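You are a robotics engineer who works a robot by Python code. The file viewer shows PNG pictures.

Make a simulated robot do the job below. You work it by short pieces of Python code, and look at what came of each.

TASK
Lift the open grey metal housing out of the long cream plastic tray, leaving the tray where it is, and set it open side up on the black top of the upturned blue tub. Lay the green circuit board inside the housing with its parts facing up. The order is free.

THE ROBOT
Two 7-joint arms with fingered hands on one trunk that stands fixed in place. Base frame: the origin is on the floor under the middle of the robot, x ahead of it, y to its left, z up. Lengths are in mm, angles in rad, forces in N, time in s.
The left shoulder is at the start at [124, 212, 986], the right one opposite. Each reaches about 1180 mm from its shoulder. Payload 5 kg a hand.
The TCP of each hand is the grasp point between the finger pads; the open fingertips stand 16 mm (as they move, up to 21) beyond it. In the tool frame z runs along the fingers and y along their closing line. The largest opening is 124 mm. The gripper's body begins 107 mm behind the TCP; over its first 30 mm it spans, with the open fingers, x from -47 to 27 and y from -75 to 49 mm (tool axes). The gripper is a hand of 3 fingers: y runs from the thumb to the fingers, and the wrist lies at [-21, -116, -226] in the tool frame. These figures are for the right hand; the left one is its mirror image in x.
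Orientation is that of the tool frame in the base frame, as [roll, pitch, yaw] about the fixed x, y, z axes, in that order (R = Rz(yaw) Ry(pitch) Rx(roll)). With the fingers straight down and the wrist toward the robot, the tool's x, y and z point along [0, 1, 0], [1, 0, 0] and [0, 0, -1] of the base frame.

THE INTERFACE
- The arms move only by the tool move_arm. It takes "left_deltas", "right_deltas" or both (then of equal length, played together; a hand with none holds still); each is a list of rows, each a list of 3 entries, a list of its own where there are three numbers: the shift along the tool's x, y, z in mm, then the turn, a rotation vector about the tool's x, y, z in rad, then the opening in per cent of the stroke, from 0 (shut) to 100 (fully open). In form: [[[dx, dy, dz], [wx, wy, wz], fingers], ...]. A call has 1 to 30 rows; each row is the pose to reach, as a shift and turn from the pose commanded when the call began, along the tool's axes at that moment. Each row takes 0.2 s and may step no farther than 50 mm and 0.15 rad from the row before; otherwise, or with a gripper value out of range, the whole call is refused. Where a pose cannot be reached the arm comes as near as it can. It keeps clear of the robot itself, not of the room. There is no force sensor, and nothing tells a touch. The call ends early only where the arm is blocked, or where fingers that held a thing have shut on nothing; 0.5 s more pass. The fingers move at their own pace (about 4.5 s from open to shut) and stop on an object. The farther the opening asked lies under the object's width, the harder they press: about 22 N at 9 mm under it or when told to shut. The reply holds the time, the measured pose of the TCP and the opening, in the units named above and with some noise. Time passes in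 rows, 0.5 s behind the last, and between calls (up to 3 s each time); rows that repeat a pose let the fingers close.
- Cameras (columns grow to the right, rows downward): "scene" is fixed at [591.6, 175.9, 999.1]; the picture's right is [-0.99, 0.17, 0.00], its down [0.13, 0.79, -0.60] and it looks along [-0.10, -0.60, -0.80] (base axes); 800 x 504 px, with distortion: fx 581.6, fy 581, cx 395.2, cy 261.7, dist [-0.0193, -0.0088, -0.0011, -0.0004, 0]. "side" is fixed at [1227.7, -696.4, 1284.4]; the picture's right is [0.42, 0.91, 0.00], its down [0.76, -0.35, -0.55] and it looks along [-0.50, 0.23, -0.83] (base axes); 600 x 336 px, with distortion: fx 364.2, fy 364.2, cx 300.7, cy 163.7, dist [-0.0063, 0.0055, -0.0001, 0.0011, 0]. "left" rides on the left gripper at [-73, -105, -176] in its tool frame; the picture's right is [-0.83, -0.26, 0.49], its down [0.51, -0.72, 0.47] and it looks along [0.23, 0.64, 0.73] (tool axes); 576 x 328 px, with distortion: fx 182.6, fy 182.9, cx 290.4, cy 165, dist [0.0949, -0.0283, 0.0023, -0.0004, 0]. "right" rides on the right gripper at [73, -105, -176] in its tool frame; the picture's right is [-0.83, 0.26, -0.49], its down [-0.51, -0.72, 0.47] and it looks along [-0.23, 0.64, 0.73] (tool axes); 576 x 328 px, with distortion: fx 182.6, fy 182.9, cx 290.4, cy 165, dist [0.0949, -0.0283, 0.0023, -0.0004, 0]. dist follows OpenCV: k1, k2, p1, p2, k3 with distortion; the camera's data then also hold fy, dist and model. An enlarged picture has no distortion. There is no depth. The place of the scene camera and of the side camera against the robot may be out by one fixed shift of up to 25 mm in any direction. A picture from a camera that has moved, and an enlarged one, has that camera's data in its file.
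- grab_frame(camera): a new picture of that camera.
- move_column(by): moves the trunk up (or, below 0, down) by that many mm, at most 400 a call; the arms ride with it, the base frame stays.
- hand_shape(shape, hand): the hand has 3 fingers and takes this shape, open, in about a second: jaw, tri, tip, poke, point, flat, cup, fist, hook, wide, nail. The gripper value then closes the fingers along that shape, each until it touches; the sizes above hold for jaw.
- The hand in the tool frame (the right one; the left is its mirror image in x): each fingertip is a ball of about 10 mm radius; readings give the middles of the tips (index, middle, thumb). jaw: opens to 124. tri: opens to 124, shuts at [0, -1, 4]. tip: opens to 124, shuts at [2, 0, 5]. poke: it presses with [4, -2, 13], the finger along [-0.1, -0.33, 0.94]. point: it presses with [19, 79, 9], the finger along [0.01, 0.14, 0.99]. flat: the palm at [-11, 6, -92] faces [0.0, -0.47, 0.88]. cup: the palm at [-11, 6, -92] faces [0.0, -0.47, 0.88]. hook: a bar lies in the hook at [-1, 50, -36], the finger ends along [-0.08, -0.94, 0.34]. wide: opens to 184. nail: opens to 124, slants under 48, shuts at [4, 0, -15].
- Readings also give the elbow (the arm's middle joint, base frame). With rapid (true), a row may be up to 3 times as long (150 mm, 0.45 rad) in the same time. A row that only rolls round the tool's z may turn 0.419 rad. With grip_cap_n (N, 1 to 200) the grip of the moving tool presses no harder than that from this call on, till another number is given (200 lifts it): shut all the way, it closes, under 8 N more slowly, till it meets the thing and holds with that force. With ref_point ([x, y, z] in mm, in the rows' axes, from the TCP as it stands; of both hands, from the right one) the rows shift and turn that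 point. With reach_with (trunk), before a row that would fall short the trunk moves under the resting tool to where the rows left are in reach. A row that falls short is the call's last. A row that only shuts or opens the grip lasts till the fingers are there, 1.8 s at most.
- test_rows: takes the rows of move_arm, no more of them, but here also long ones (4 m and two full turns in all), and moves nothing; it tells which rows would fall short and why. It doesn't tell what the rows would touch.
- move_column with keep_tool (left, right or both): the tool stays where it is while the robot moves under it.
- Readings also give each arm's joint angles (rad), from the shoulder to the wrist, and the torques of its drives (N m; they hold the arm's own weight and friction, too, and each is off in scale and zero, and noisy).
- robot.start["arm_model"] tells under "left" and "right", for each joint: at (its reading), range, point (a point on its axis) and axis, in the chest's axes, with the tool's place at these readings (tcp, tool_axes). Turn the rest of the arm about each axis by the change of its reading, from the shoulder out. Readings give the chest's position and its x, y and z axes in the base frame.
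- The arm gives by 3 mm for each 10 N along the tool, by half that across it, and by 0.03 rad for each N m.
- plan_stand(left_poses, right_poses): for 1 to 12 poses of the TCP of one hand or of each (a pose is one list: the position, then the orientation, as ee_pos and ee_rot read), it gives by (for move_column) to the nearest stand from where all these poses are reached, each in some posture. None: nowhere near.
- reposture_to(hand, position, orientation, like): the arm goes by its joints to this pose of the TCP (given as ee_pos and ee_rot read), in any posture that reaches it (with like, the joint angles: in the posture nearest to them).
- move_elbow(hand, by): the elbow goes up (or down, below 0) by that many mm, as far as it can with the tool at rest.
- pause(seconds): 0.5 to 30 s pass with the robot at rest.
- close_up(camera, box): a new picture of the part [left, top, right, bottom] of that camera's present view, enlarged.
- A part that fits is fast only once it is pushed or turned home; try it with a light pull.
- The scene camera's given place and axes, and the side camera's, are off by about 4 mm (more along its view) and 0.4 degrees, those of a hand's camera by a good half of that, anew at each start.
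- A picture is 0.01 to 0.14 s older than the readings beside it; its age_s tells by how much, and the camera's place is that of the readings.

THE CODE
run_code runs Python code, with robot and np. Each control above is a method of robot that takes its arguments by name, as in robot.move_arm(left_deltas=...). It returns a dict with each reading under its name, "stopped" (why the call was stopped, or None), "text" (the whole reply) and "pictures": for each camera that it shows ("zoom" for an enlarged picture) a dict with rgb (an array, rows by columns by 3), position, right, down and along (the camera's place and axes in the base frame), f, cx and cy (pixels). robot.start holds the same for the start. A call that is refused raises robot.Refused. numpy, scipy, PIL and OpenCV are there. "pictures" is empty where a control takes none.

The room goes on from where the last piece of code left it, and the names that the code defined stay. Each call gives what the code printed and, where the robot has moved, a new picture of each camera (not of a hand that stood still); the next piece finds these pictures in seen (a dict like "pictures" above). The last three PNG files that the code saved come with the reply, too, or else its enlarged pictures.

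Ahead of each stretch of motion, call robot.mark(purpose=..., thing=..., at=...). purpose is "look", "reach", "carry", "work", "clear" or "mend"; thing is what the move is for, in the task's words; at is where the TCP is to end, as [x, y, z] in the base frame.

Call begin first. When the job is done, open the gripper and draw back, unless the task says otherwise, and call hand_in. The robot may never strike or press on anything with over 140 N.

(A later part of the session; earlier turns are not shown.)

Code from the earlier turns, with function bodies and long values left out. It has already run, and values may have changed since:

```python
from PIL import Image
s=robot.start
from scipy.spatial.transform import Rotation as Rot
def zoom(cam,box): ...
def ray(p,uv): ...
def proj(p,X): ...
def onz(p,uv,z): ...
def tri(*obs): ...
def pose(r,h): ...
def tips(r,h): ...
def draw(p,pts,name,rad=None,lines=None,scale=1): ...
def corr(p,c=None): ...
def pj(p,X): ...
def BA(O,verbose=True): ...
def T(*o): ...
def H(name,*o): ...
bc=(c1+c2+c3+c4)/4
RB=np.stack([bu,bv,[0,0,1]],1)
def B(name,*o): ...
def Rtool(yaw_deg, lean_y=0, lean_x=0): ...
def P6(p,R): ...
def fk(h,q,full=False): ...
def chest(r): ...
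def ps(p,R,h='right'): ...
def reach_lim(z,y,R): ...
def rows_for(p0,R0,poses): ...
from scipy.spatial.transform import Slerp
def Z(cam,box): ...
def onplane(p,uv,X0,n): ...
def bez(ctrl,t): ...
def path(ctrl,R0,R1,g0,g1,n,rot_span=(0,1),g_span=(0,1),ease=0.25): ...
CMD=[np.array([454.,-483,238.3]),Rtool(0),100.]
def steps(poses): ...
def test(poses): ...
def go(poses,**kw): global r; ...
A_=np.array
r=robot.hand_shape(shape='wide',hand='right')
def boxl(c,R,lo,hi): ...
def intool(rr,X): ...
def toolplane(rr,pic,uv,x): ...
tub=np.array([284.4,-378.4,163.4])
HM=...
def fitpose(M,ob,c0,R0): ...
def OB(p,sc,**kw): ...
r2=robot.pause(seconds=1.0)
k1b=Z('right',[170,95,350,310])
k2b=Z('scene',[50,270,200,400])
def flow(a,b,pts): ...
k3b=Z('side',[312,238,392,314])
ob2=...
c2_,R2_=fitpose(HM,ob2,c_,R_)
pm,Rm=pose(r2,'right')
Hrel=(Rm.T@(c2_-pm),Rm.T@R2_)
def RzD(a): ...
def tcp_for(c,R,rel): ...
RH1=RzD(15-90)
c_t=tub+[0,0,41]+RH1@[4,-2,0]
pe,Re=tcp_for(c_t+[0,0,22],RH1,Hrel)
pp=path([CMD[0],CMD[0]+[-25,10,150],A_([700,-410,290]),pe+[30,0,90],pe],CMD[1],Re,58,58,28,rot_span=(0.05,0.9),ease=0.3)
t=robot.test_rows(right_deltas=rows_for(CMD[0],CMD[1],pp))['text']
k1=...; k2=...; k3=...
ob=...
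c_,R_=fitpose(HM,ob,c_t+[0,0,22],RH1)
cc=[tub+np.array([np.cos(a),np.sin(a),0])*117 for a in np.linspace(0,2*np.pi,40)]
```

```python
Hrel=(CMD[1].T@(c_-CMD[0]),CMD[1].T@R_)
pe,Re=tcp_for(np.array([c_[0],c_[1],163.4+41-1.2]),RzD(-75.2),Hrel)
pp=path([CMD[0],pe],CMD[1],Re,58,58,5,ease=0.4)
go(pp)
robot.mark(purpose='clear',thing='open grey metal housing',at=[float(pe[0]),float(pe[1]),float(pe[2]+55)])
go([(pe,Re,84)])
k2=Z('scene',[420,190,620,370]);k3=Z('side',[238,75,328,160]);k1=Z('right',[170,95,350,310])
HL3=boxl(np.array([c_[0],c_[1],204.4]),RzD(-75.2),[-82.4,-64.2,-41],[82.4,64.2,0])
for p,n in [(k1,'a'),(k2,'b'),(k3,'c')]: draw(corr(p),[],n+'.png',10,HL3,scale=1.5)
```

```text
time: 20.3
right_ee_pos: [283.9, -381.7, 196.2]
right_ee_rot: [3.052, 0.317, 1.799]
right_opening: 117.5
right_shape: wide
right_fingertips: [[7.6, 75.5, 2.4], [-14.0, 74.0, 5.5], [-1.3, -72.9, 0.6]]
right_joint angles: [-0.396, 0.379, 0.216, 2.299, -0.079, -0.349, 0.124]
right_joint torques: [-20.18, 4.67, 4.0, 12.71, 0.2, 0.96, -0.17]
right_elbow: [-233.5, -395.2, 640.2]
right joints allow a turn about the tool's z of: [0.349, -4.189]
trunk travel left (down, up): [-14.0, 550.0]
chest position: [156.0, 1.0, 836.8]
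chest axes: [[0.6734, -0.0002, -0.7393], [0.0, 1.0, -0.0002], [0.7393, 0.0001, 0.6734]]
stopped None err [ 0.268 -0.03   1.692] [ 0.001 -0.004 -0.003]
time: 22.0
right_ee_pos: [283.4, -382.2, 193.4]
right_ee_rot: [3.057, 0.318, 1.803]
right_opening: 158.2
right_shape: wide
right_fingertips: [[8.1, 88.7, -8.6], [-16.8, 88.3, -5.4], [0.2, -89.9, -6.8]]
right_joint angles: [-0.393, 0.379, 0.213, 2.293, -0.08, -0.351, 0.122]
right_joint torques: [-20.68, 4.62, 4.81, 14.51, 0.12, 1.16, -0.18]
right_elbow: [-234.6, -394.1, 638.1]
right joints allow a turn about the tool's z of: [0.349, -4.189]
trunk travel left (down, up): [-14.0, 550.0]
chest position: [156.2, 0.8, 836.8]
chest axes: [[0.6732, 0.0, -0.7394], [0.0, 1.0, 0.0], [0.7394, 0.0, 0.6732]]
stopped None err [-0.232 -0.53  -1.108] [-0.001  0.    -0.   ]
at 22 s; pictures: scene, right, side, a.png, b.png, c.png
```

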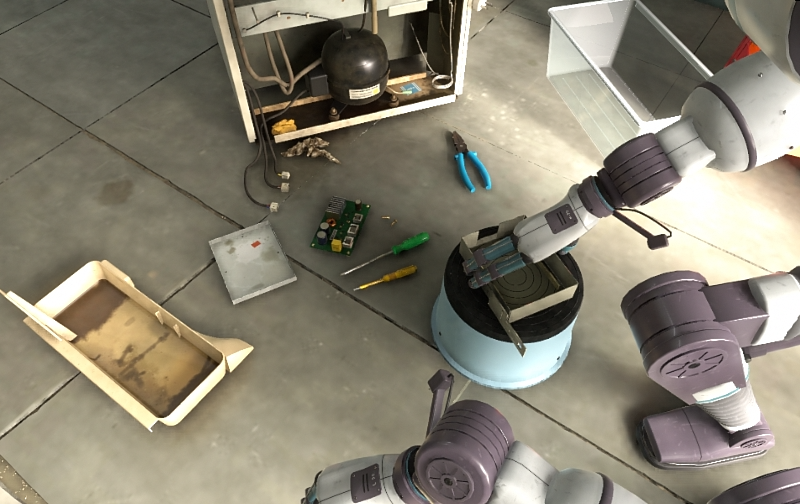

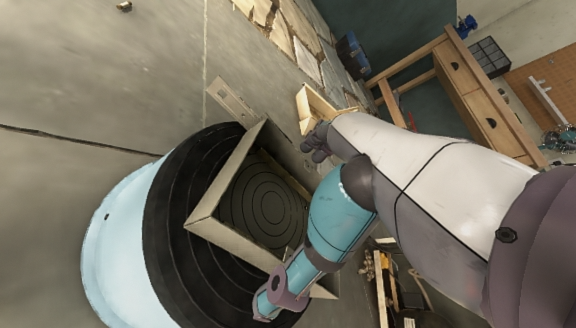

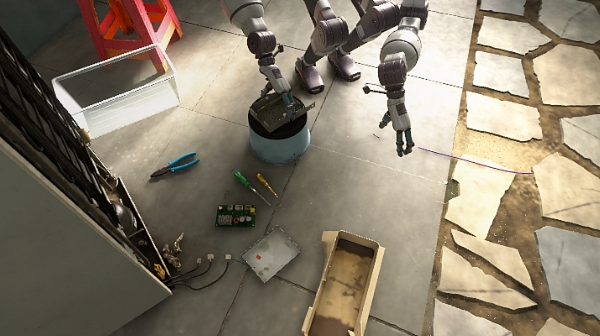

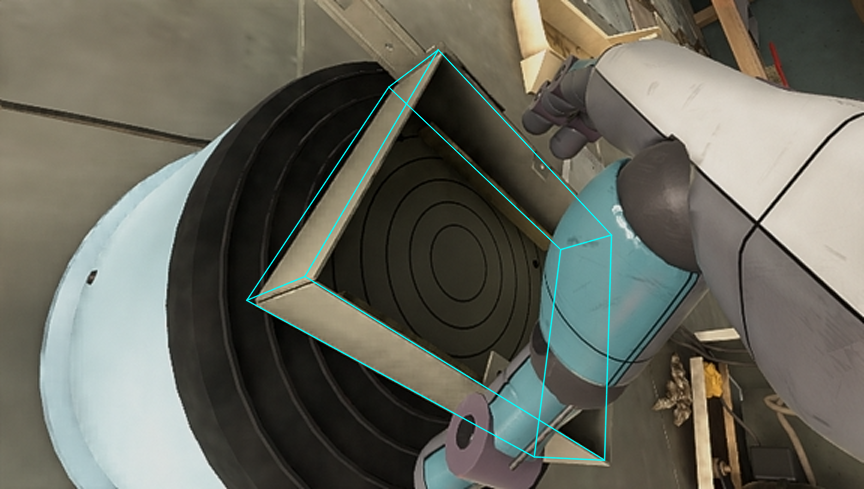

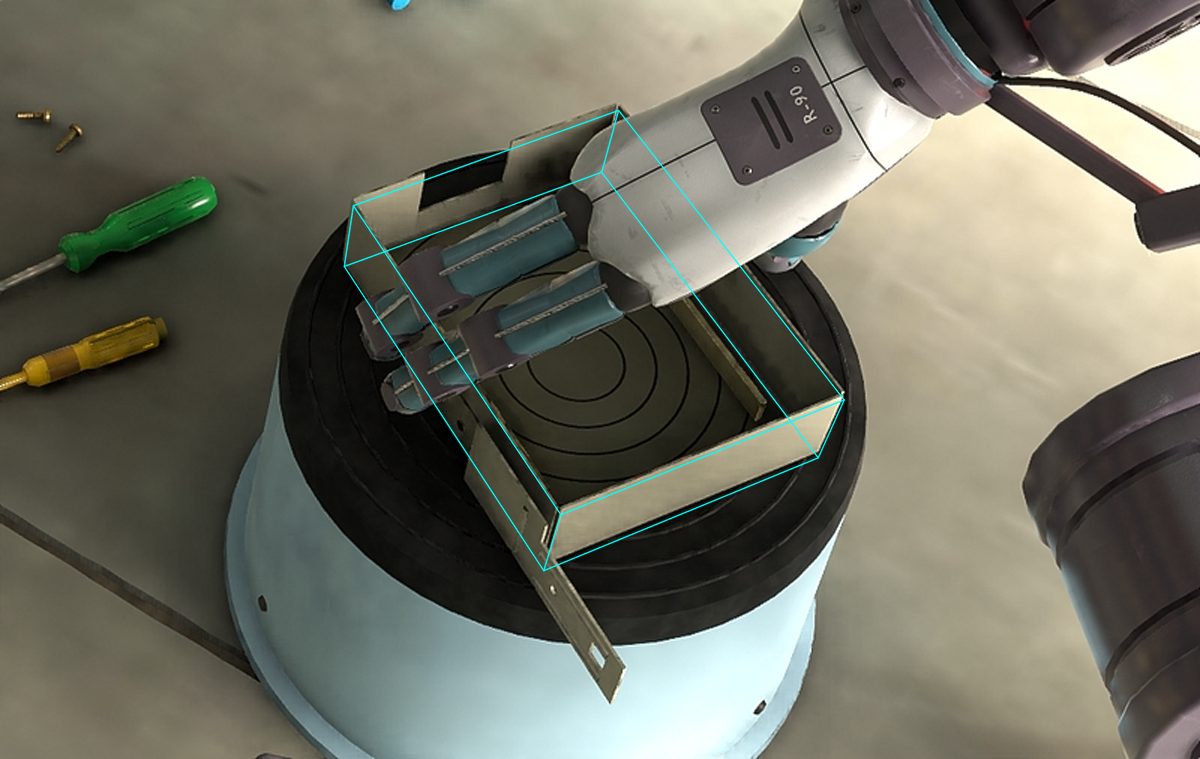

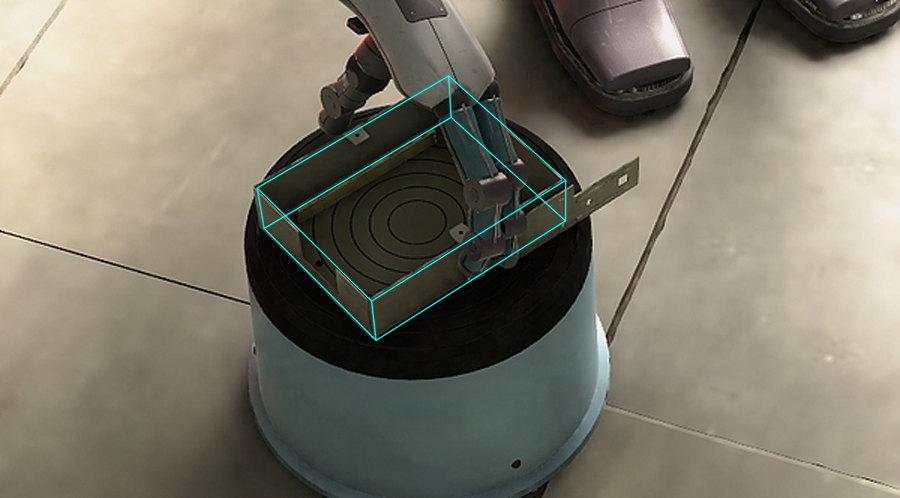

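```python
Rb=Rtool(-24.9,0,-18)
gb=bc+RB@[-21,-23,15]      # middle between the tips
pb=gb-Rb@[2,0,5]
up=CMD[0]+[22,-18,62]
Rup=Slerp([0,1],Rot.from_matrix([CMD[1],Rb]))(0.12).as_matrix()
p1=path([CMD[0],CMD[0]+[0,0,45],up],CMD[1],Rup,84,84,5,rot_span=(0.4,1))
preb=pb+[0,0,42]
p2=path([up,up+[200,-200,15],preb+[-20,20,130],preb],Rup,Rb,100,38,18,rot_span=(0,0.85),g_span=(0,0.7))
test(p1+p2+[(pb,Rb,38)])
for p,R,g in p2: print(p.round(0),np.linalg.norm((p+R@[0,-10-g*.62,0]-tub)[:2]).round(0),(p+R@[0,-10-g*.62,0])[2].round(0),(p+R@[73,-105,-176]).round(0))
```

```text
(np.float64(42.0), 0.05515461847555692) every row is in reach
right fingertips at the last pose, as now bent (base frame): [[653.0, -738.0, 59.0], [643.0, -760.0, 56.0], [496.0, -675.0, 3.0]]
[ 310. -404.  257.] 56.0 248.0 [ 169. -307.  391.]
[ 320. -414.  257.] 54.0 249.0 [ 179. -316.  391.]
[ 335. -429.  258.] 60.0 249.0 [ 196. -329.  392.]
[ 355. -450.  258.] 77.0 249.0 [ 217. -346.  392.]
[ 379. -475.  258.] 106.0 247.0 [ 244. -369.  391.]
[ 404. -502.  256.] 139.0 245.0 [ 271. -392.  388.]
[ 428. -528.  252.] 174.0 241.0 [ 297. -415.  384.]
[ 451. -555.  246.] 210.0 234.0 [ 324. -439.  378.]
[ 474. -582.  237.] 245.0 226.0 [ 349. -463.  370.]
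[ 496. -608.  225.] 280.0 214.0 [ 374. -486.  358.]
[ 516. -633.  209.] 313.0 198.0 [ 397. -509.  342.]
[ 534. -657.  188.] 344.0 177.0 [ 418. -529.  321.]
[ 548. -677.  162.] 370.0 152.0 [ 436. -547.  296.]
[ 560. -692.  132.] 389.0 122.0 [ 451. -561.  267.]
[ 567. -702.  106.] 401.0 96.0 [ 458. -571.  241.]
[ 571. -707.   86.] 407.0 76.0 [ 462. -576.  221.]
[ 574. -710.   73.] 411.0 62.0 [ 464. -579.  208.]
[ 575. -711.   66.] 412.0 56.0 [ 465. -580.  201.]
at 22 s; pictures: scene, side
```

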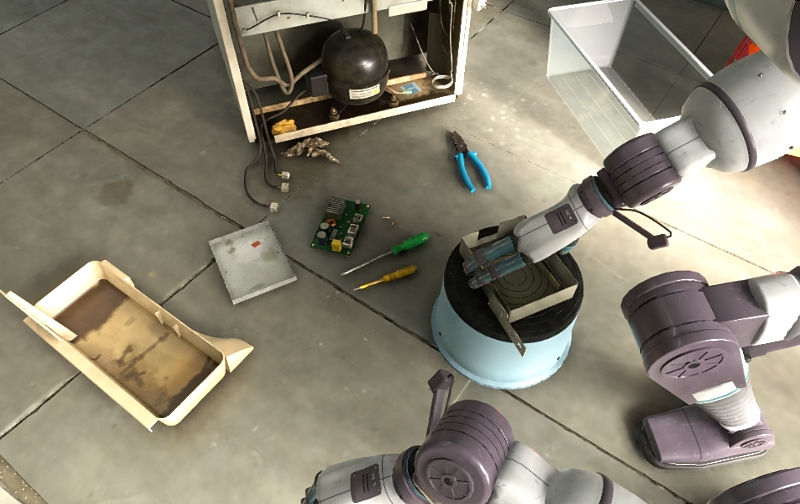

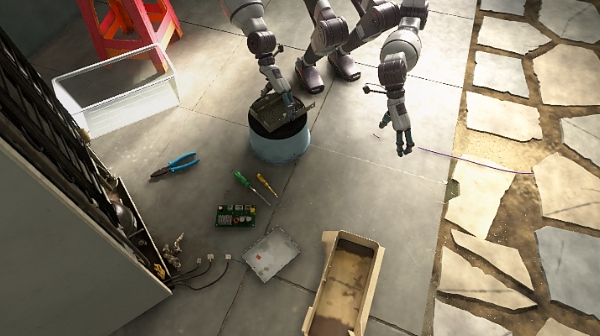

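```python
robot.mark(purpose='clear',thing='open grey metal housing',at=[float(a) for a in up])
go(p1)
robot.mark(purpose='reach',thing='green circuit board',at=[float(a) for a in pb])
rr=robot.hand_shape(shape='tip',hand='right');print(rr['right_fingertips'],rr['right_opening'],rr['right_ee_pos'])
go(p2)
print((tips(r,'right')-bc)@RB)
BL=boxl(bc,RB,[-75,-46,-1.6],[75,46,0])+boxl(bc,RB,[-59.5,-38.1,0],[-12.4,-8,23.7])
m1=Z('right',[190,110,370,290]);m2=Z('scene',[290,120,440,265]);m3=Z('side',[190,130,290,235])
for p,n in [(m1,'a'),(m2,'b'),(m3,'c')]: draw(corr(p),tips(r,'right'),n+'.png',10,BL,scale=2)
```

```text
time: 23.5
right_ee_pos: [306.2, -399.5, 256.1]
right_ee_rot: [3.018, 0.29, 1.719]
right_opening: 155.7
right_shape: wide
right_fingertips: [[8.0, 85.3, -6.2], [-16.3, 86.5, -5.0], [0.1, -86.6, -6.7]]
right_joint angles: [-0.442, 0.403, 0.316, 2.412, 0.003, -0.421, 0.185]
right_joint torques: [-20.43, 5.15, 6.26, 15.43, 0.11, 1.08, -0.13]
right_elbow: [-239.9, -410.1, 660.3]
right joints allow a turn about the tool's z of: [0.524, -1.047]
trunk travel left (down, up): [-14.0, 550.0]
chest position: [156.2, 0.8, 836.8]
chest axes: [[0.6732, 0.0, -0.7394], [0.0, 1.0, 0.0], [0.7394, 0.0, 0.6732]]
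stopped None err [ 0.568  0.17  -0.408] [-0.002  0.     0.002]
[[1.0, 71.4, 3.1], [-12.6, -2.8, -54.2], [1.8, -71.5, 3.5]] 115.4 [306.4, -399.7, 256.1]
time: 28.6
right_ee_pos: [573.5, -712.6, 65.8]
right_ee_rot: [2.827, 0.002, 1.14]
right_opening: 47.4
right_shape: tip
right_fingertips: [[1.3, 33.2, 5.4], [-13.1, -4.0, -57.4], [-0.5, -35.2, 3.8]]
right_joint angles: [0.41, 0.63, 0.23, 1.354, 0.347, -0.185, 0.445]
right_joint torques: [2.15, 27.4, 11.79, 11.95, 0.19, 1.34, -0.1]
right_elbow: [44.0, -500.3, 456.8]
right joints allow a turn about the tool's z of: [4.538, -5.061]
trunk travel left (down, up): [-14.0, 550.0]
chest position: [156.2, 0.9, 836.3]
chest axes: [[0.6733, 0.0, -0.7394], [-0.0001, 1.0, -0.0001], [0.7394, 0.0001, 0.6733]]
stopped None err [-1.068 -1.717 -0.673] [-0.002  0.     0.004]
[[-23.574 -54.445  66.217]
 [-38.079   0.308 114.453]
 [-25.654  11.086  46.578]]
at 29 s; pictures: scene, right, side, a.png, b.png, c.png
```

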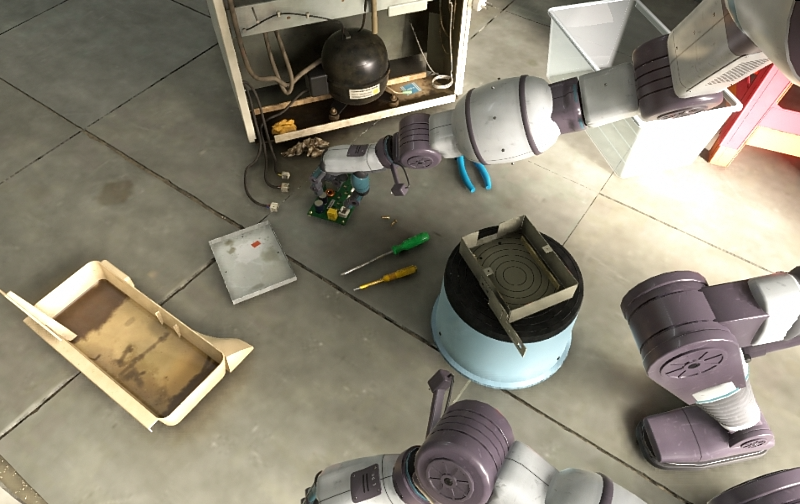

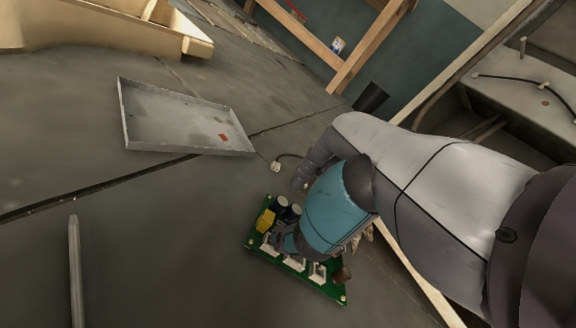

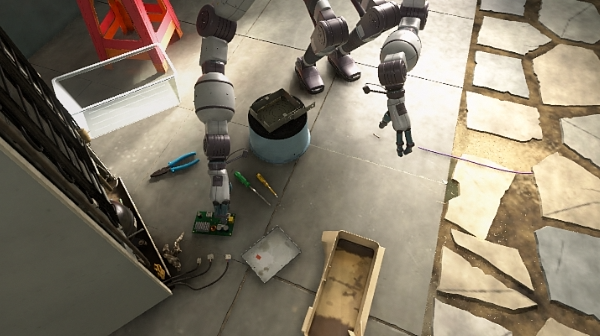

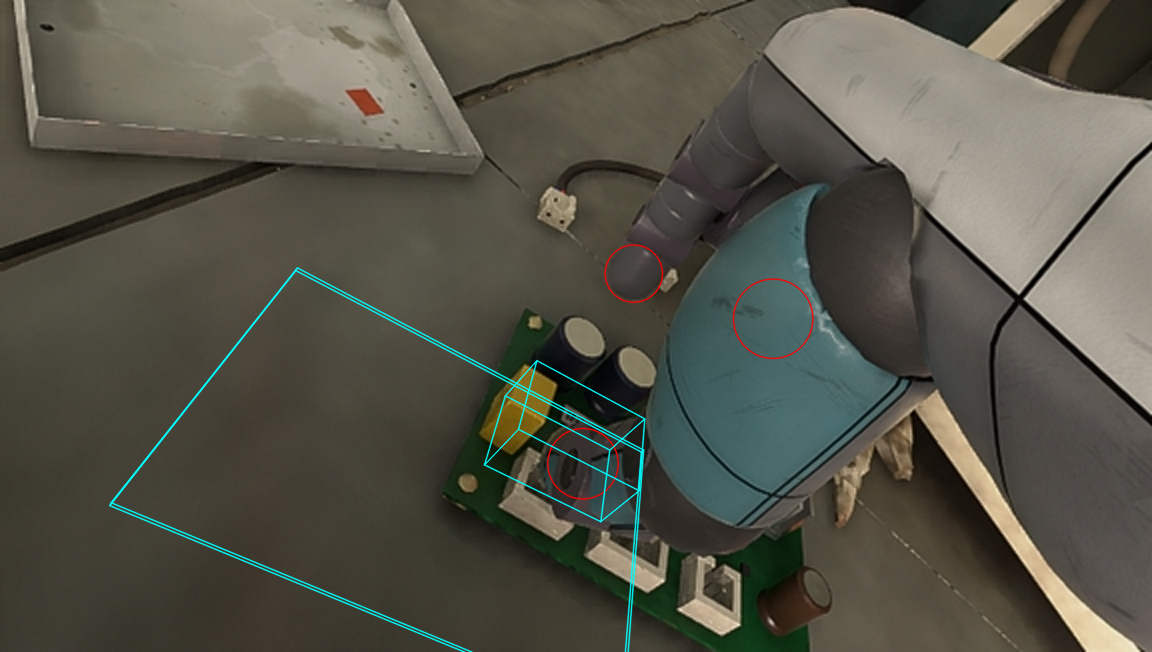

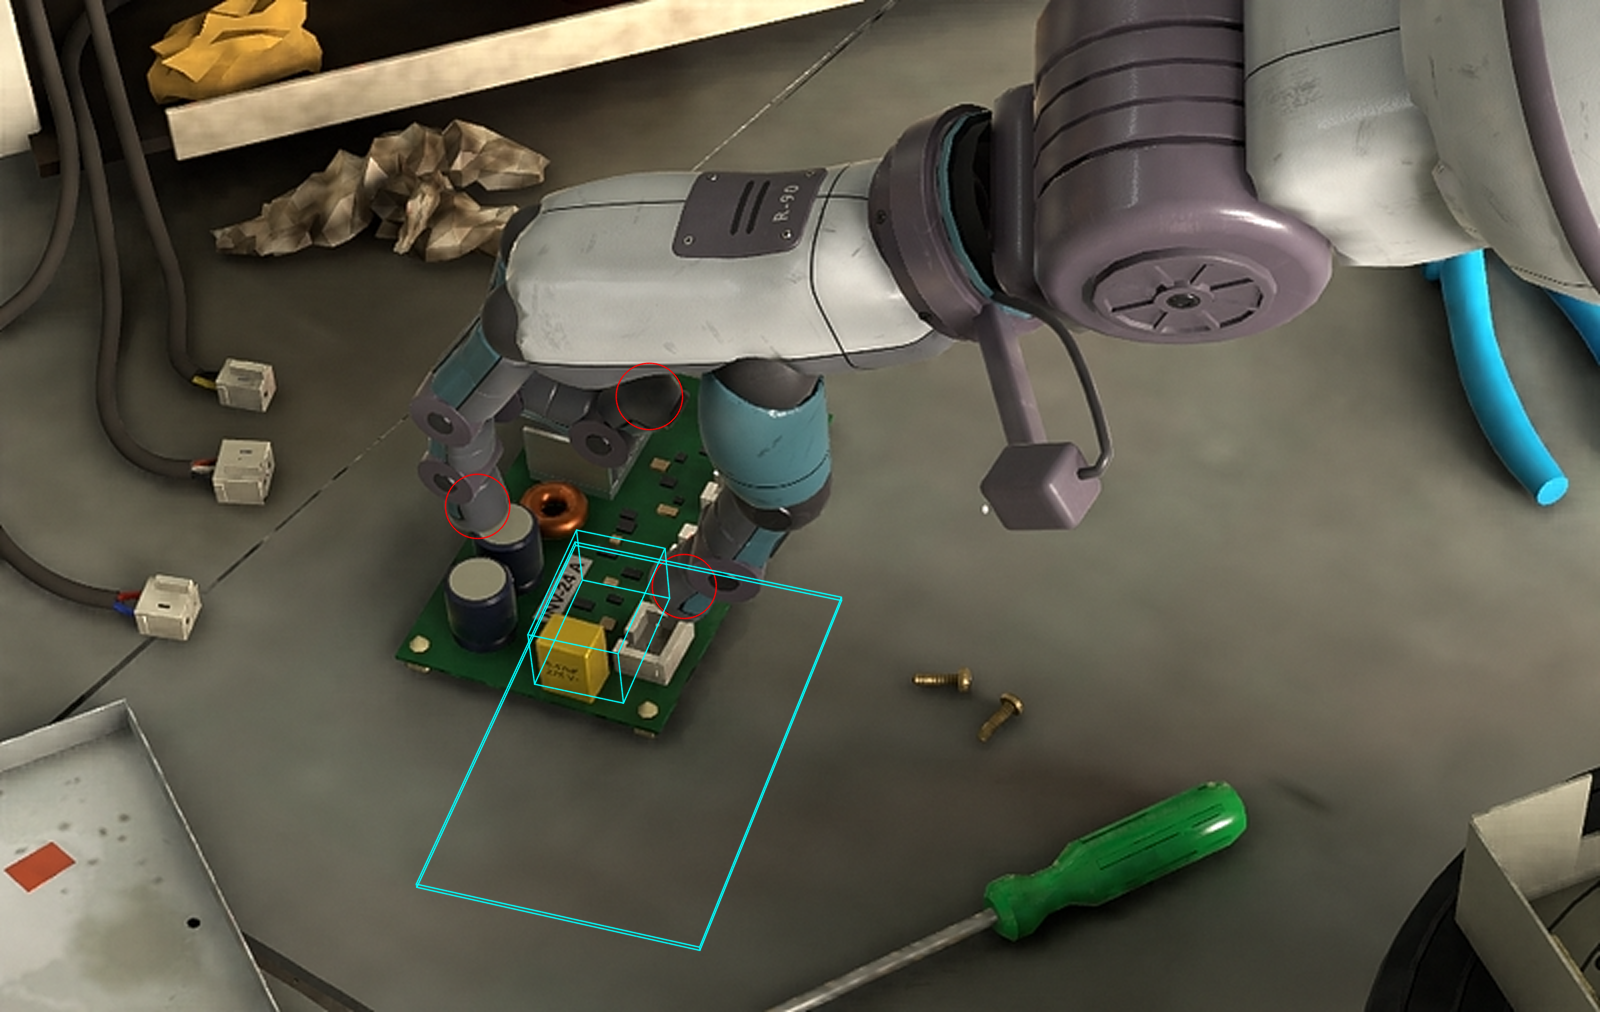

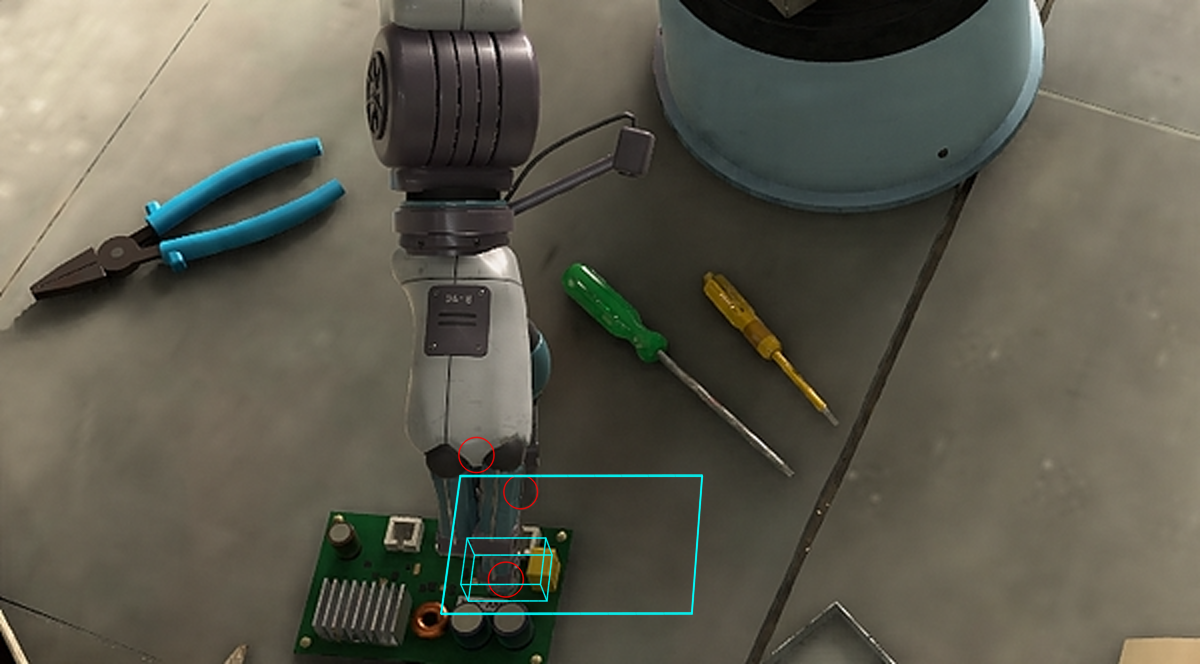

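```python
r_pre=r
m1=Z('right',[230,170,370,320]);m2=Z('scene',[285,145,415,229]);m3=Z('side',[175,195,255,245])
for p,n in [(m1,'a'),(m2,'b'),(m3,'c')]: draw(corr(p),[],n+'.png',10,[],scale=2)
```

```text
at 29 s; pictures: a.png, b.png, c.png
```

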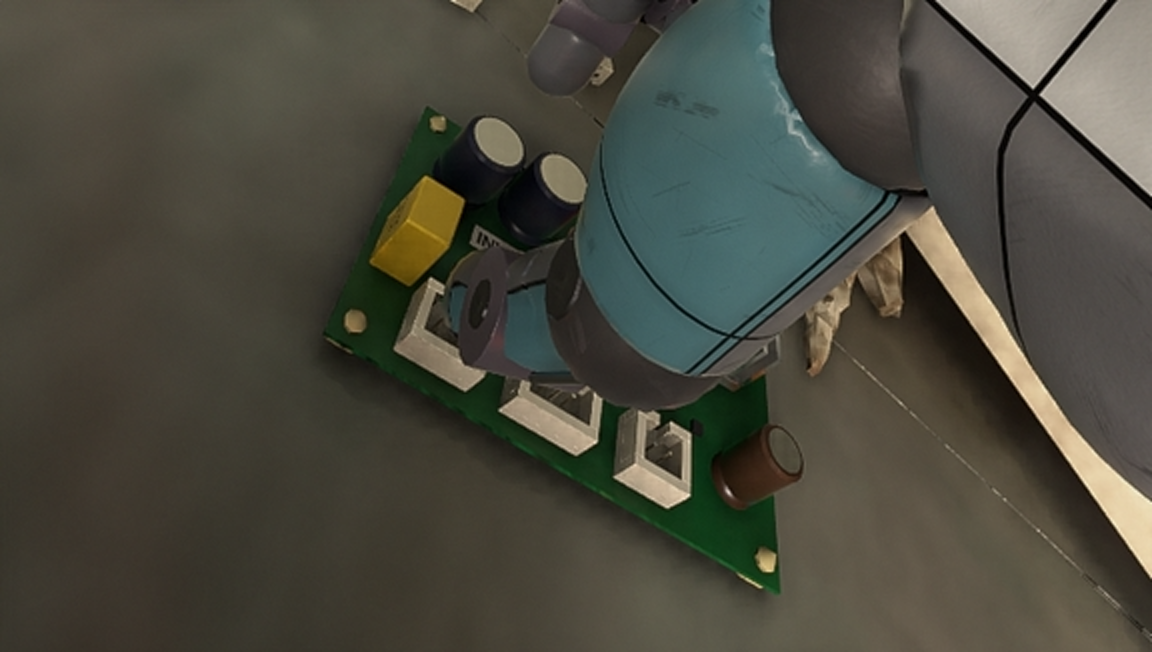

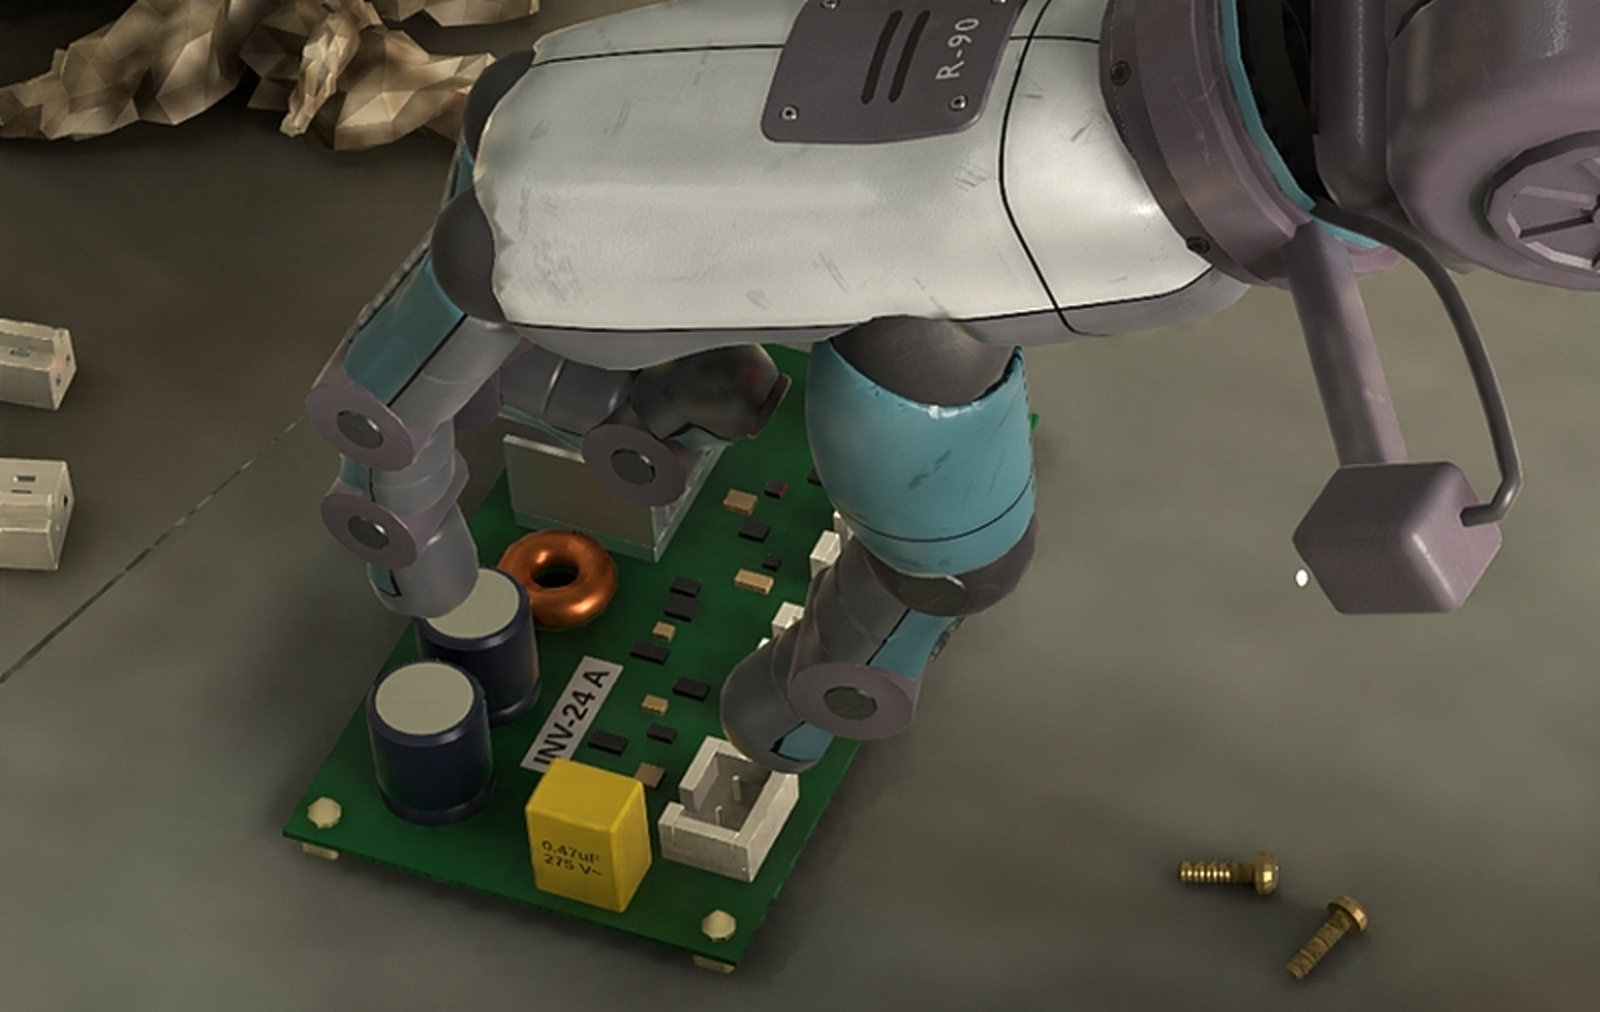

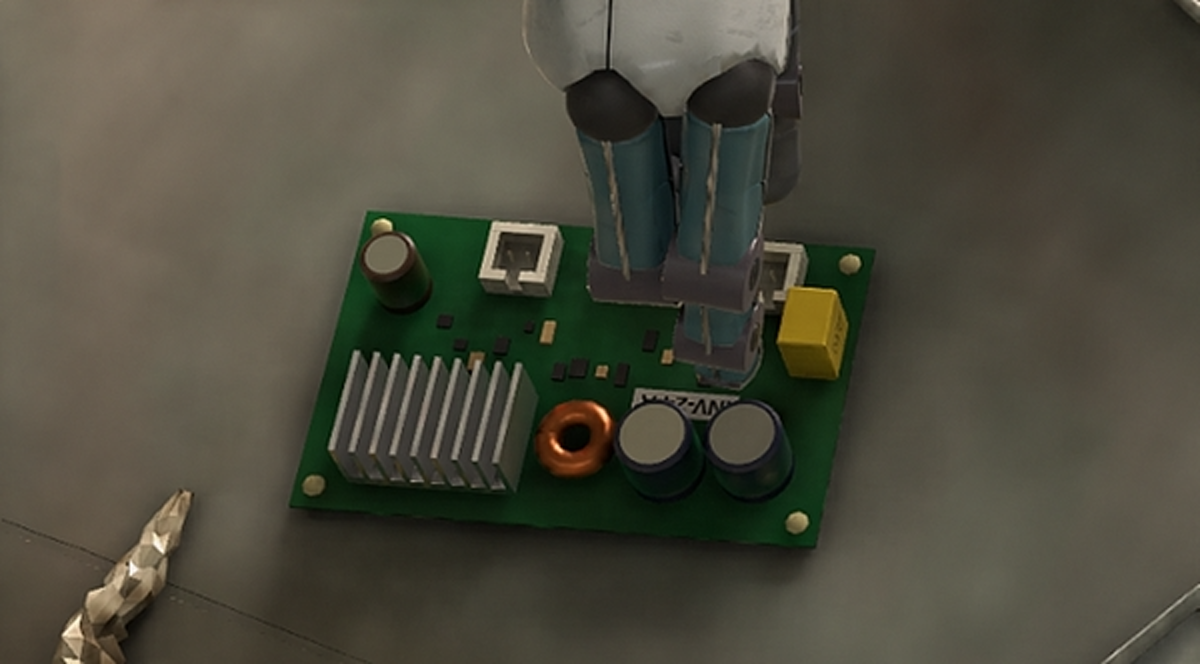

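```python
n2=Z('scene',[445,205,595,362]);n3=Z('side',[243,83,323,139])
for p,n in [(n2,'a'),(n3,'b')]: draw(corr(p),[],n+'.png',10,[],scale=2)
d=np.abs(r['pictures']['side']['rgb'].astype(int)-s['pictures']['side']['rgb']).max(2)
d2=np.abs(r['pictures']['scene']['rgb'].astype(int)-s['pictures']['scene']['rgb']).max(2)
im=np.zeros((840,800),np.uint8);im[:504]=np.clip(d2*3,0,255);im[504:,:600]=np.clip(d*3,0,255)
Image.fromarray(im).save('c.png')
```

```text
Traceback (most recent call last):
  File "code32", line 4, in <module>
    d=np.abs(r['pictures']['side']['rgb'].astype(int)-s['pictures']['side']['rgb']).max(2)
             ~~~~~~~~~~~~~^^^^^^^^
KeyError: 'side'
at 29 s; pictures: a.png, b.png
```

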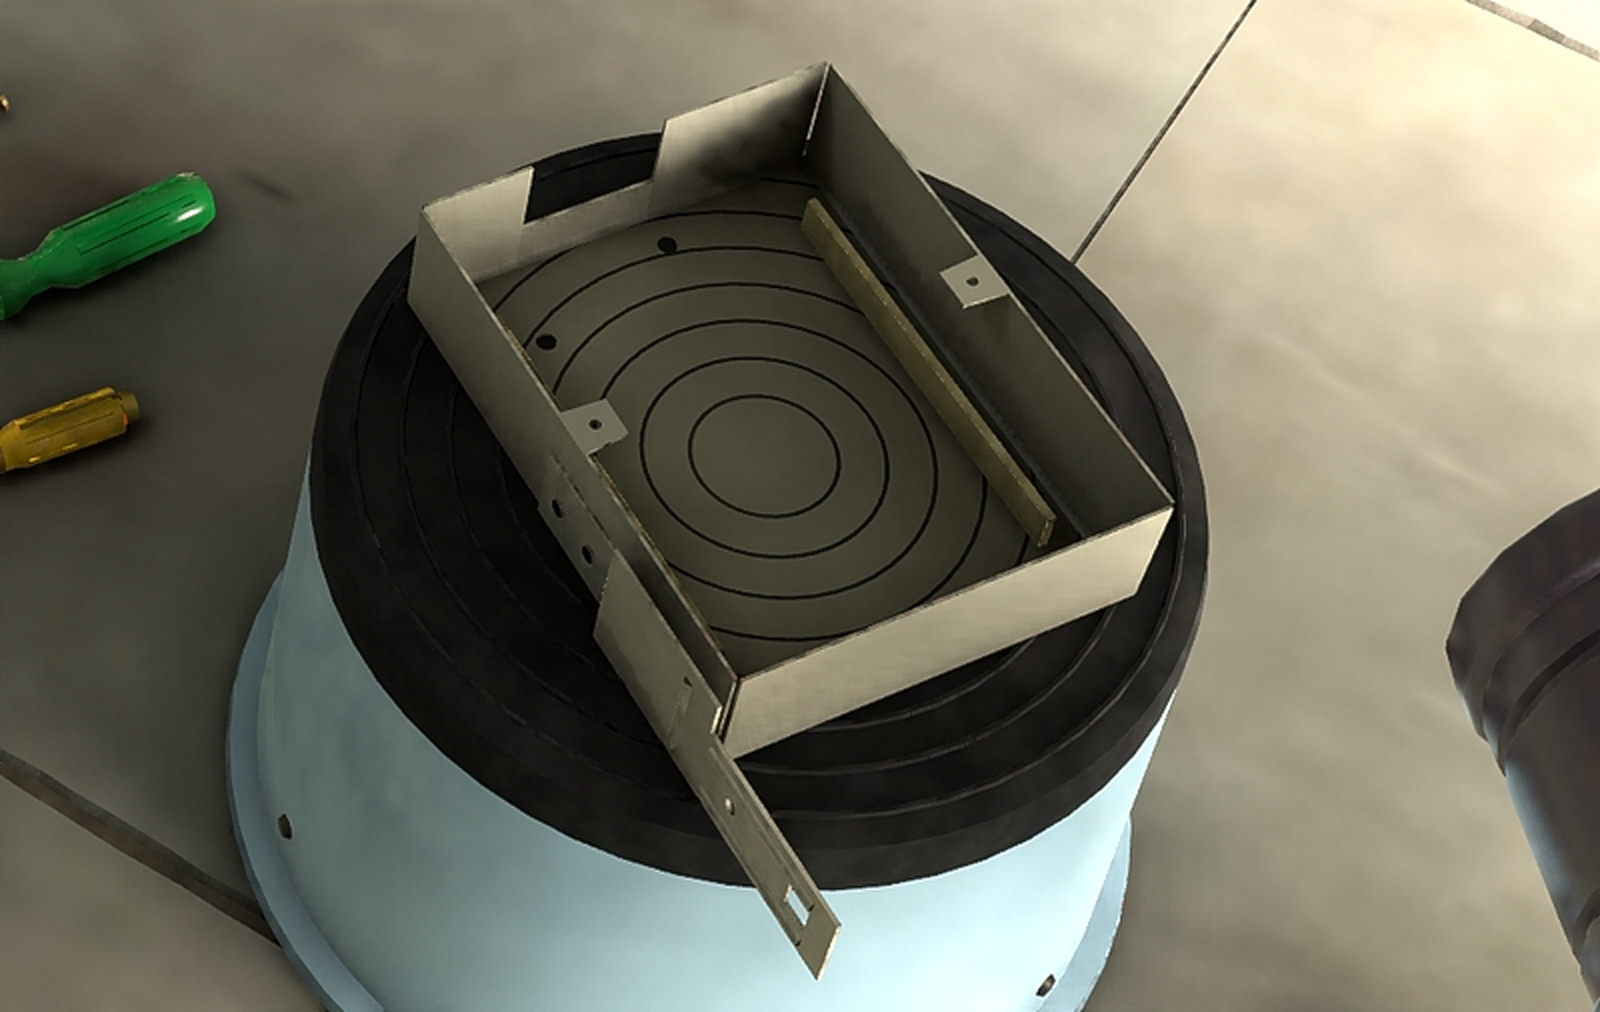

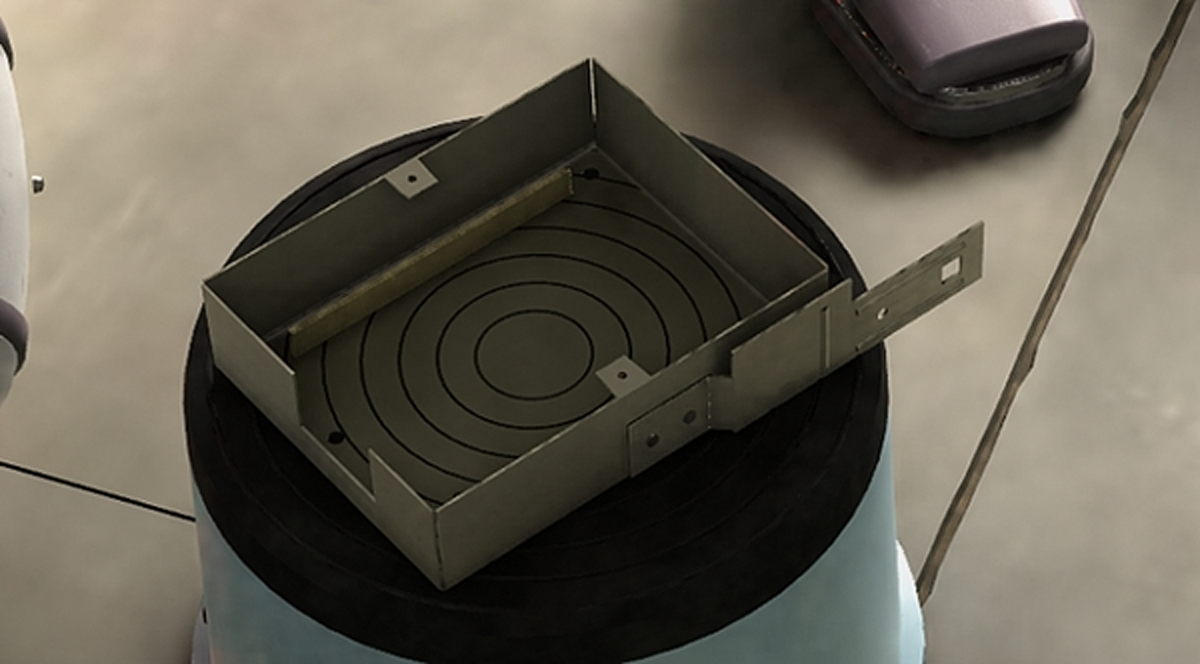

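```python
BM={'f1':[69.5,40.4,2],'f2':[69.5,-40.4,2],'f3':[-69.3,40.4,2],'f4':[-69.3,-40.4,2],'c1':[75,46,0],'c2':[75,-46,0],'c3':[-75,46,0],'c4':[-75,-46,0],
'cap1':[54.8,-24.2,24.3],'cap2':[29.4,-26.2,24.3],'cap3':[-57.8,22.1,24.3],'hs1':[-12.3,-38.1,23.7],'hs2':[-12.4,-8,23.7],'hs3':[-59.5,-38.1,23.7],'hs4':[-59.5,-8,23.7]}
o1=OB(m1,2,f1=(355,321),f2=(438,123),f3=(766,559),c1=(324,333),c2=(427,106),c3=(780,593),cap1=(498,142),cap3=(786,450))
o2=OB(m2,2,f1=(718,924),f2=(324,811),c1=(741,958),c2=(283,832),cap1=(424,698),cap2=(472,604))
o3=OB(m3,2,f1=(850,264),f2=(798,522),f3=(382,227),f4=(313,485),c1=(876,249),c2=(816,545),c3=(367,210),c4=(290,505),cap1=(741,434),cap2=(651,434),cap3=(385,254),hs3=(330,450),hs4=(354,351),hs2=(523,363))
bc2,RB2=fitpose(BM,o1+o2+o3,bc+[0,-80,0],RB);print(bc2,Rot.from_matrix(RB2).as_euler('xyz',degrees=True))
a_,b_=fitpose(BM,o1,bc2,RB2);print('hand only',a_,Rot.from_matrix(b_).as_euler('xyz',degrees=True))
a_,b_=fitpose(BM,o2+o3,bc2,RB2);print('fixed only',a_,Rot.from_matrix(b_).as_euler('xyz',degrees=True))
oh=OB(n2,2,A=(1173,505),B=(737,682),C=(421,209),D=(829,62),Ab=(1139,603),tA=(972,281),tB=(595,424),n2=(532,167),n1=(666,121),Cb=(409,299),bt=(840,925),bb=(820,980))+OB(n3,2,A=(591,58),B=(829,270),tA=(412,178),tB=(622,375),C=(437,512),D=(203,283),Cb=(442,590),n1=(293,374),n2=(371,449),bt=(983,221),bb=(982,277))
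hc2,RH2=fitpose(HM,oh,A_([284,-381,204.4]),RzD(-75));print(hc2,Rot.from_matrix(RH2).as_euler('xyz',degrees=True))
for nm,a,b in [('railA far top',(812,201),(291,329)),('railA near top',(1049,518),(571,169)),('railA near bot',(1041,546),(572,193)),('railA far bot',(802,228),(295,357)),('hole',(667,244),(336,437)),('tub',(764,454),(534,354)),('tabA in',(941,272),(409,198)),('tabB in',(606,398),(596,372))]:
    X,e=T((n2,A_(a)/2-.25),(n3,A_(b)/2-.25));print(nm,(X-hc2)@RH2,e)
for nm,uv,x in [('iPIP',(360,427),20),('iDIP',(369,532),15),('mDIP',(632,463),-4),('tIP',(851,703),12),('tMP',(935,594),14),('itip',(420,565),1),('ttip',(778,712),0)]:
    print(nm,toolplane(r,m2,A_(uv)/2,x))
for nm,a,b in [('iPIP',(360,427),(757,272)),('iDIP',(369,532),(753,346))]:
    X,e=T((m2,A_(a)/2),(m3,A_(b)/2));print(nm,intool(r,X),e)
f1=robot.grab_frame(camera='scene')['pictures']['scene'];f2=robot.grab_frame(camera='side')['pictures']['side']
d=np.abs(f2['rgb'].astype(int)-s['pictures']['side']['rgb']).max(2)
d2=np.abs(f1['rgb'].astype(int)-s['pictures']['scene']['rgb']).max(2)
im=np.zeros((840,800),np.uint8);im[:504]=np.clip(d2*3,0,255);im[504:,:600]=np.clip(d*3,0,255)
Image.fromarray(im).save('c.png')
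```

```text
res [ 0.1 -1.8  0.  -1.6 -0.7  0.3  0.8 -2.2 -0.4 -0.8 -1.8 -0.2  0.5 -2.8
 -1.1 -0.9  1.6  1.7 -0.2  2.  -1.5  2.7  1.   1.5 -0.3  1.2 -0.5  0.6
 -0.6 -2.2 -1.2 -0.2 -1.2 -0.5 -0.7  0.2 -2.  -1.3 -1.8 -0.2 -0.1  0.2
 -0.6  0.1 -0.3 -0.8 -0.8 -0.8 -0.4 -0.6 -1.2 -0.1 -0.2 -0.3 -2.8 -0.3]
[ 559.57  -766.856    5.936] [ 0.41  -0.732 60.201]
res [-0.4  0.3  0.3 -0.1  0.5  0.6  0.3  0.1 -0.   0.7 -0.5 -0.   0.1 -1.4
 -0.3 -0.5]
hand only [ 559.381 -767.702    5.411] [-0.274  0.283 60.1  ]
res [ 0.6  0.7 -1.1  1.1 -2.5  1.7 -0.   0.5 -1.   0.1 -1.1 -0.1 -0.2 -2.5
 -1.  -0.3 -0.3 -0.4  0.   0.4 -1.5 -1.7 -1.6 -0.4  0.8  0.3  0.2  0.4
 -0.4 -0.9 -0.8 -0.8  0.1 -0.4 -0.8  0.1  0.2 -0.1 -2.6 -0.3]
fixed only [ 559.77  -766.56     6.138] [ 0.562 -1.229 60.088]
res [ 0.1  0.6  1.2 -0.2  0.9 -0.4  0.   0.3 -3.  -4.5 -0.3  0.  -0.3  0.1
  0.3  0.9 -0.6  0.2  0.1  1.3 -0.4  0.2 -0.6 -1.   0.4 -1.1 -0.2 -1.2
 -0.1 -0.   0.1  0.6 -1.3 -0.5  0.  -0.8  0.9  0.3  1.6 -0.1  0.3 -0.2
 -0.8  0.5 -2.1  0.1]
[ 284.035 -382.837  205.928] [ -0.045  -0.185 -75.255]
railA far top [ 59.411 -50.529 -28.355] [0.1 0.1]
railA near top [-59.385 -49.04  -27.719] [0.7 0.7]
railA near bot [-59.8   -49.857 -40.703] [0.6 0.6]
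railA far bot [ 59.994 -49.96  -41.214] [0.3 0.3]
hole [ 70.465 -11.896 -40.978] [0.2 0.2]
tub [ -3.603   1.379 -40.794] [0.3 0.3]
tabA in [  6.44  -51.653  -0.482] [0.5 0.5]
tabB in [ 6.256 51.136  0.421] [0.1 0.1]
iPIP [ 20.     49.056 -47.113]
iDIP [ 15.     42.84  -15.651]
mDIP [ -4.      4.869 -38.701]
tIP [ 12.    -46.666 -21.097]
tMP [ 14.    -52.778 -59.714]
itip [ 1.    34.042  4.482]
ttip [  0.    -35.118   4.059]
iPIP [ 16.602  49.529 -42.913] [0.1 0.1]
iDIP [ 9.926 43.699 -8.609] [0.6 0.6]
at 29 s; pictures: c.png
```

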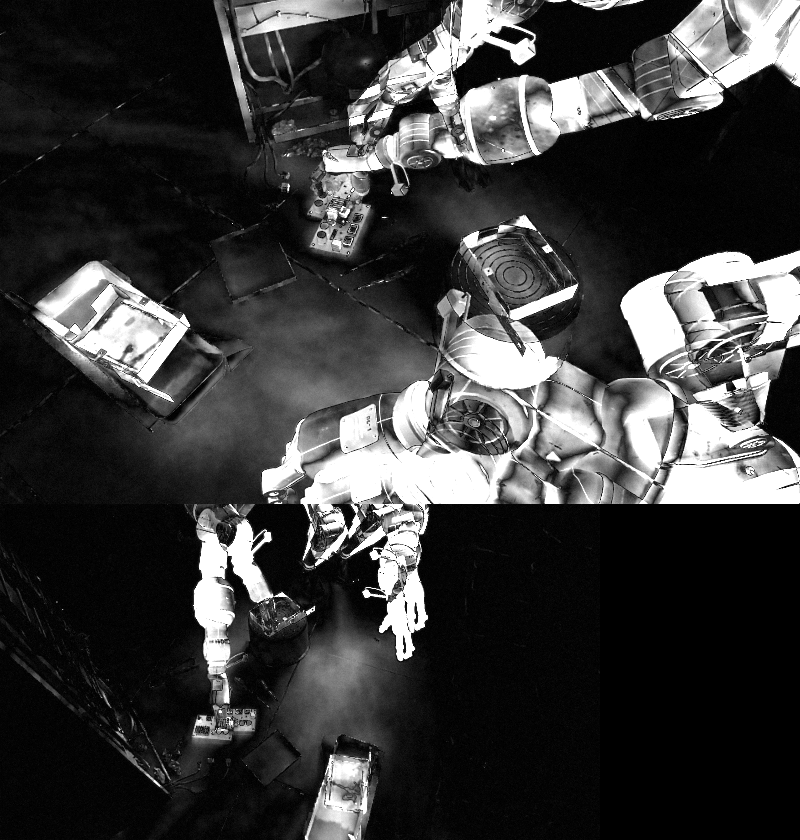

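```python
bc2=A_([559.45,-767.3,5.6]);RB2=RzD(60.1)
RH2=RzD(-75.25)
Rb=Rtool(60.1-180,0,1)
mid=A_([0.6,-0.8,4.6])
gb=bc2+RB2@[-36,-15.5,17.8];pb=gb-Rb@mid+[0,0,0.7]
print(pb,[( (pb+Rb@t)-bc2)@RB2 for t in ([1.3,33.2,5.4],[-0.5,-35.2,3.8])])
p3=path([CMD[0],CMD[0]+[-8,-45,20],pb+[0,0,75],pb+[0,0,45],pb],CMD[1],Rb,38,51,22,rot_span=(0,0.8),g_span=(0.1,0.6),ease=0.15)
test(p3)
for p,R,g in p3: print(p.round(0),[(((p+R@t)-bc2)@RB2).round(0) for t in ([1,10+g*.62,5.4],[0,-10-g*.62,3.8])])
Brel=(Rb.T@(bc2-pb),Rb.T@RB2)
RBf=RzD(-75.25+180);bf=hc2+[0,0,-41+5.6]
pf,Rf=tcp_for(bf,RBf,Brel);print(pf,Rot.from_matrix(Rf).as_euler('xyz'))
test(p3+[(pb+[0,0,120],Rb,20),(A_([430,-600,260]),Rtool(-97),20),(pf+[0,0,65],Rf,20),(pf,Rf,20),(pf+[0,0,60],Rf,20)])
```

```text
[ 553.982 -806.699   28.685] [array([-69.981, -16.2  ,  17.107]), array([ -1.619, -14.4  ,  19.9  ])]
(np.float64(7.708230715657107), 0.11105260252655404) every row is in reach
right fingertips at the last pose, as now bent (base frame): [[539.0, -836.0, 23.0], [544.0, -798.0, 85.0], [572.0, -777.0, 26.0]]
[ 574. -712.   67.] [array([ 58., -19.,  67.]), array([53., 45., 48.])]
[ 574. -716.   69.] [array([ 53., -20.,  68.]), array([52., 44., 49.])]
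[ 573. -721.   71.] [array([ 45., -23.,  70.]), array([49., 43., 52.])]
[ 571. -728.   74.] [array([ 34., -25.,  72.]), array([46., 41., 55.])]
[ 570. -735.   77.] [array([ 24., -28.,  74.]), array([43., 39., 59.])]
[ 568. -742.   79.] [array([ 13., -29.,  76.]), array([40., 36., 62.])]
[ 567. -750.   81.] [array([  2., -31.,  78.]), array([37., 33., 65.])]
[ 565. -757.   83.] [array([ -9., -32.,  79.]), array([34., 29., 68.])]
[ 564. -764.   85.] [array([-20., -32.,  80.]), array([30., 25., 70.])]
[ 562. -772.   86.] [array([-31., -32.,  80.]), array([27., 21., 72.])]
[ 560. -779.   86.] [array([-42., -31.,  80.]), array([23., 16., 73.])]
[ 559. -787.   85.] [array([-52., -30.,  78.]), array([18., 10., 73.])]
[ 557. -793.   82.] [array([-62., -28.,  74.]), array([14.,  5., 71.])]
[ 556. -799.   77.] [array([-69., -26.,  68.]), array([11., -1., 66.])]
[ 555. -803.   70.] [array([-74., -22.,  60.]), array([ 8., -6., 60.])]
[ 554. -805.   63.] [array([-76., -18.,  52.]), array([  7., -11.,  54.])]
[ 554. -806.   55.] [array([-78., -16.,  44.]), array([  6., -15.,  47.])]
[ 554. -806.   48.] [array([-78., -16.,  36.]), array([  5., -15.,  39.])]
[ 554. -807.   40.] [array([-78., -16.,  28.]), array([  5., -15.,  31.])]
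[ 554. -807.   34.] [array([-78., -16.,  22.]), array([  5., -15.,  25.])]
[ 554. -807.   30.] [array([-78., -16.,  19.]), array([  5., -15.,  22.])]
[ 554. -807.   29.] [array([-78., -16.,  17.]), array([  5., -15.,  20.])]
[ 307.833 -414.708  193.613] [-3.124  0.     0.257]
(np.float64(265.49384063020574), 0.400056211793328) every row is in reach
right fingertips at the last pose, as now bent (base frame): [[317.0, -447.0, 248.0], [294.0, -415.0, 310.0], [299.0, -381.0, 251.0]]
at 29 s; pictures: scene, side
```

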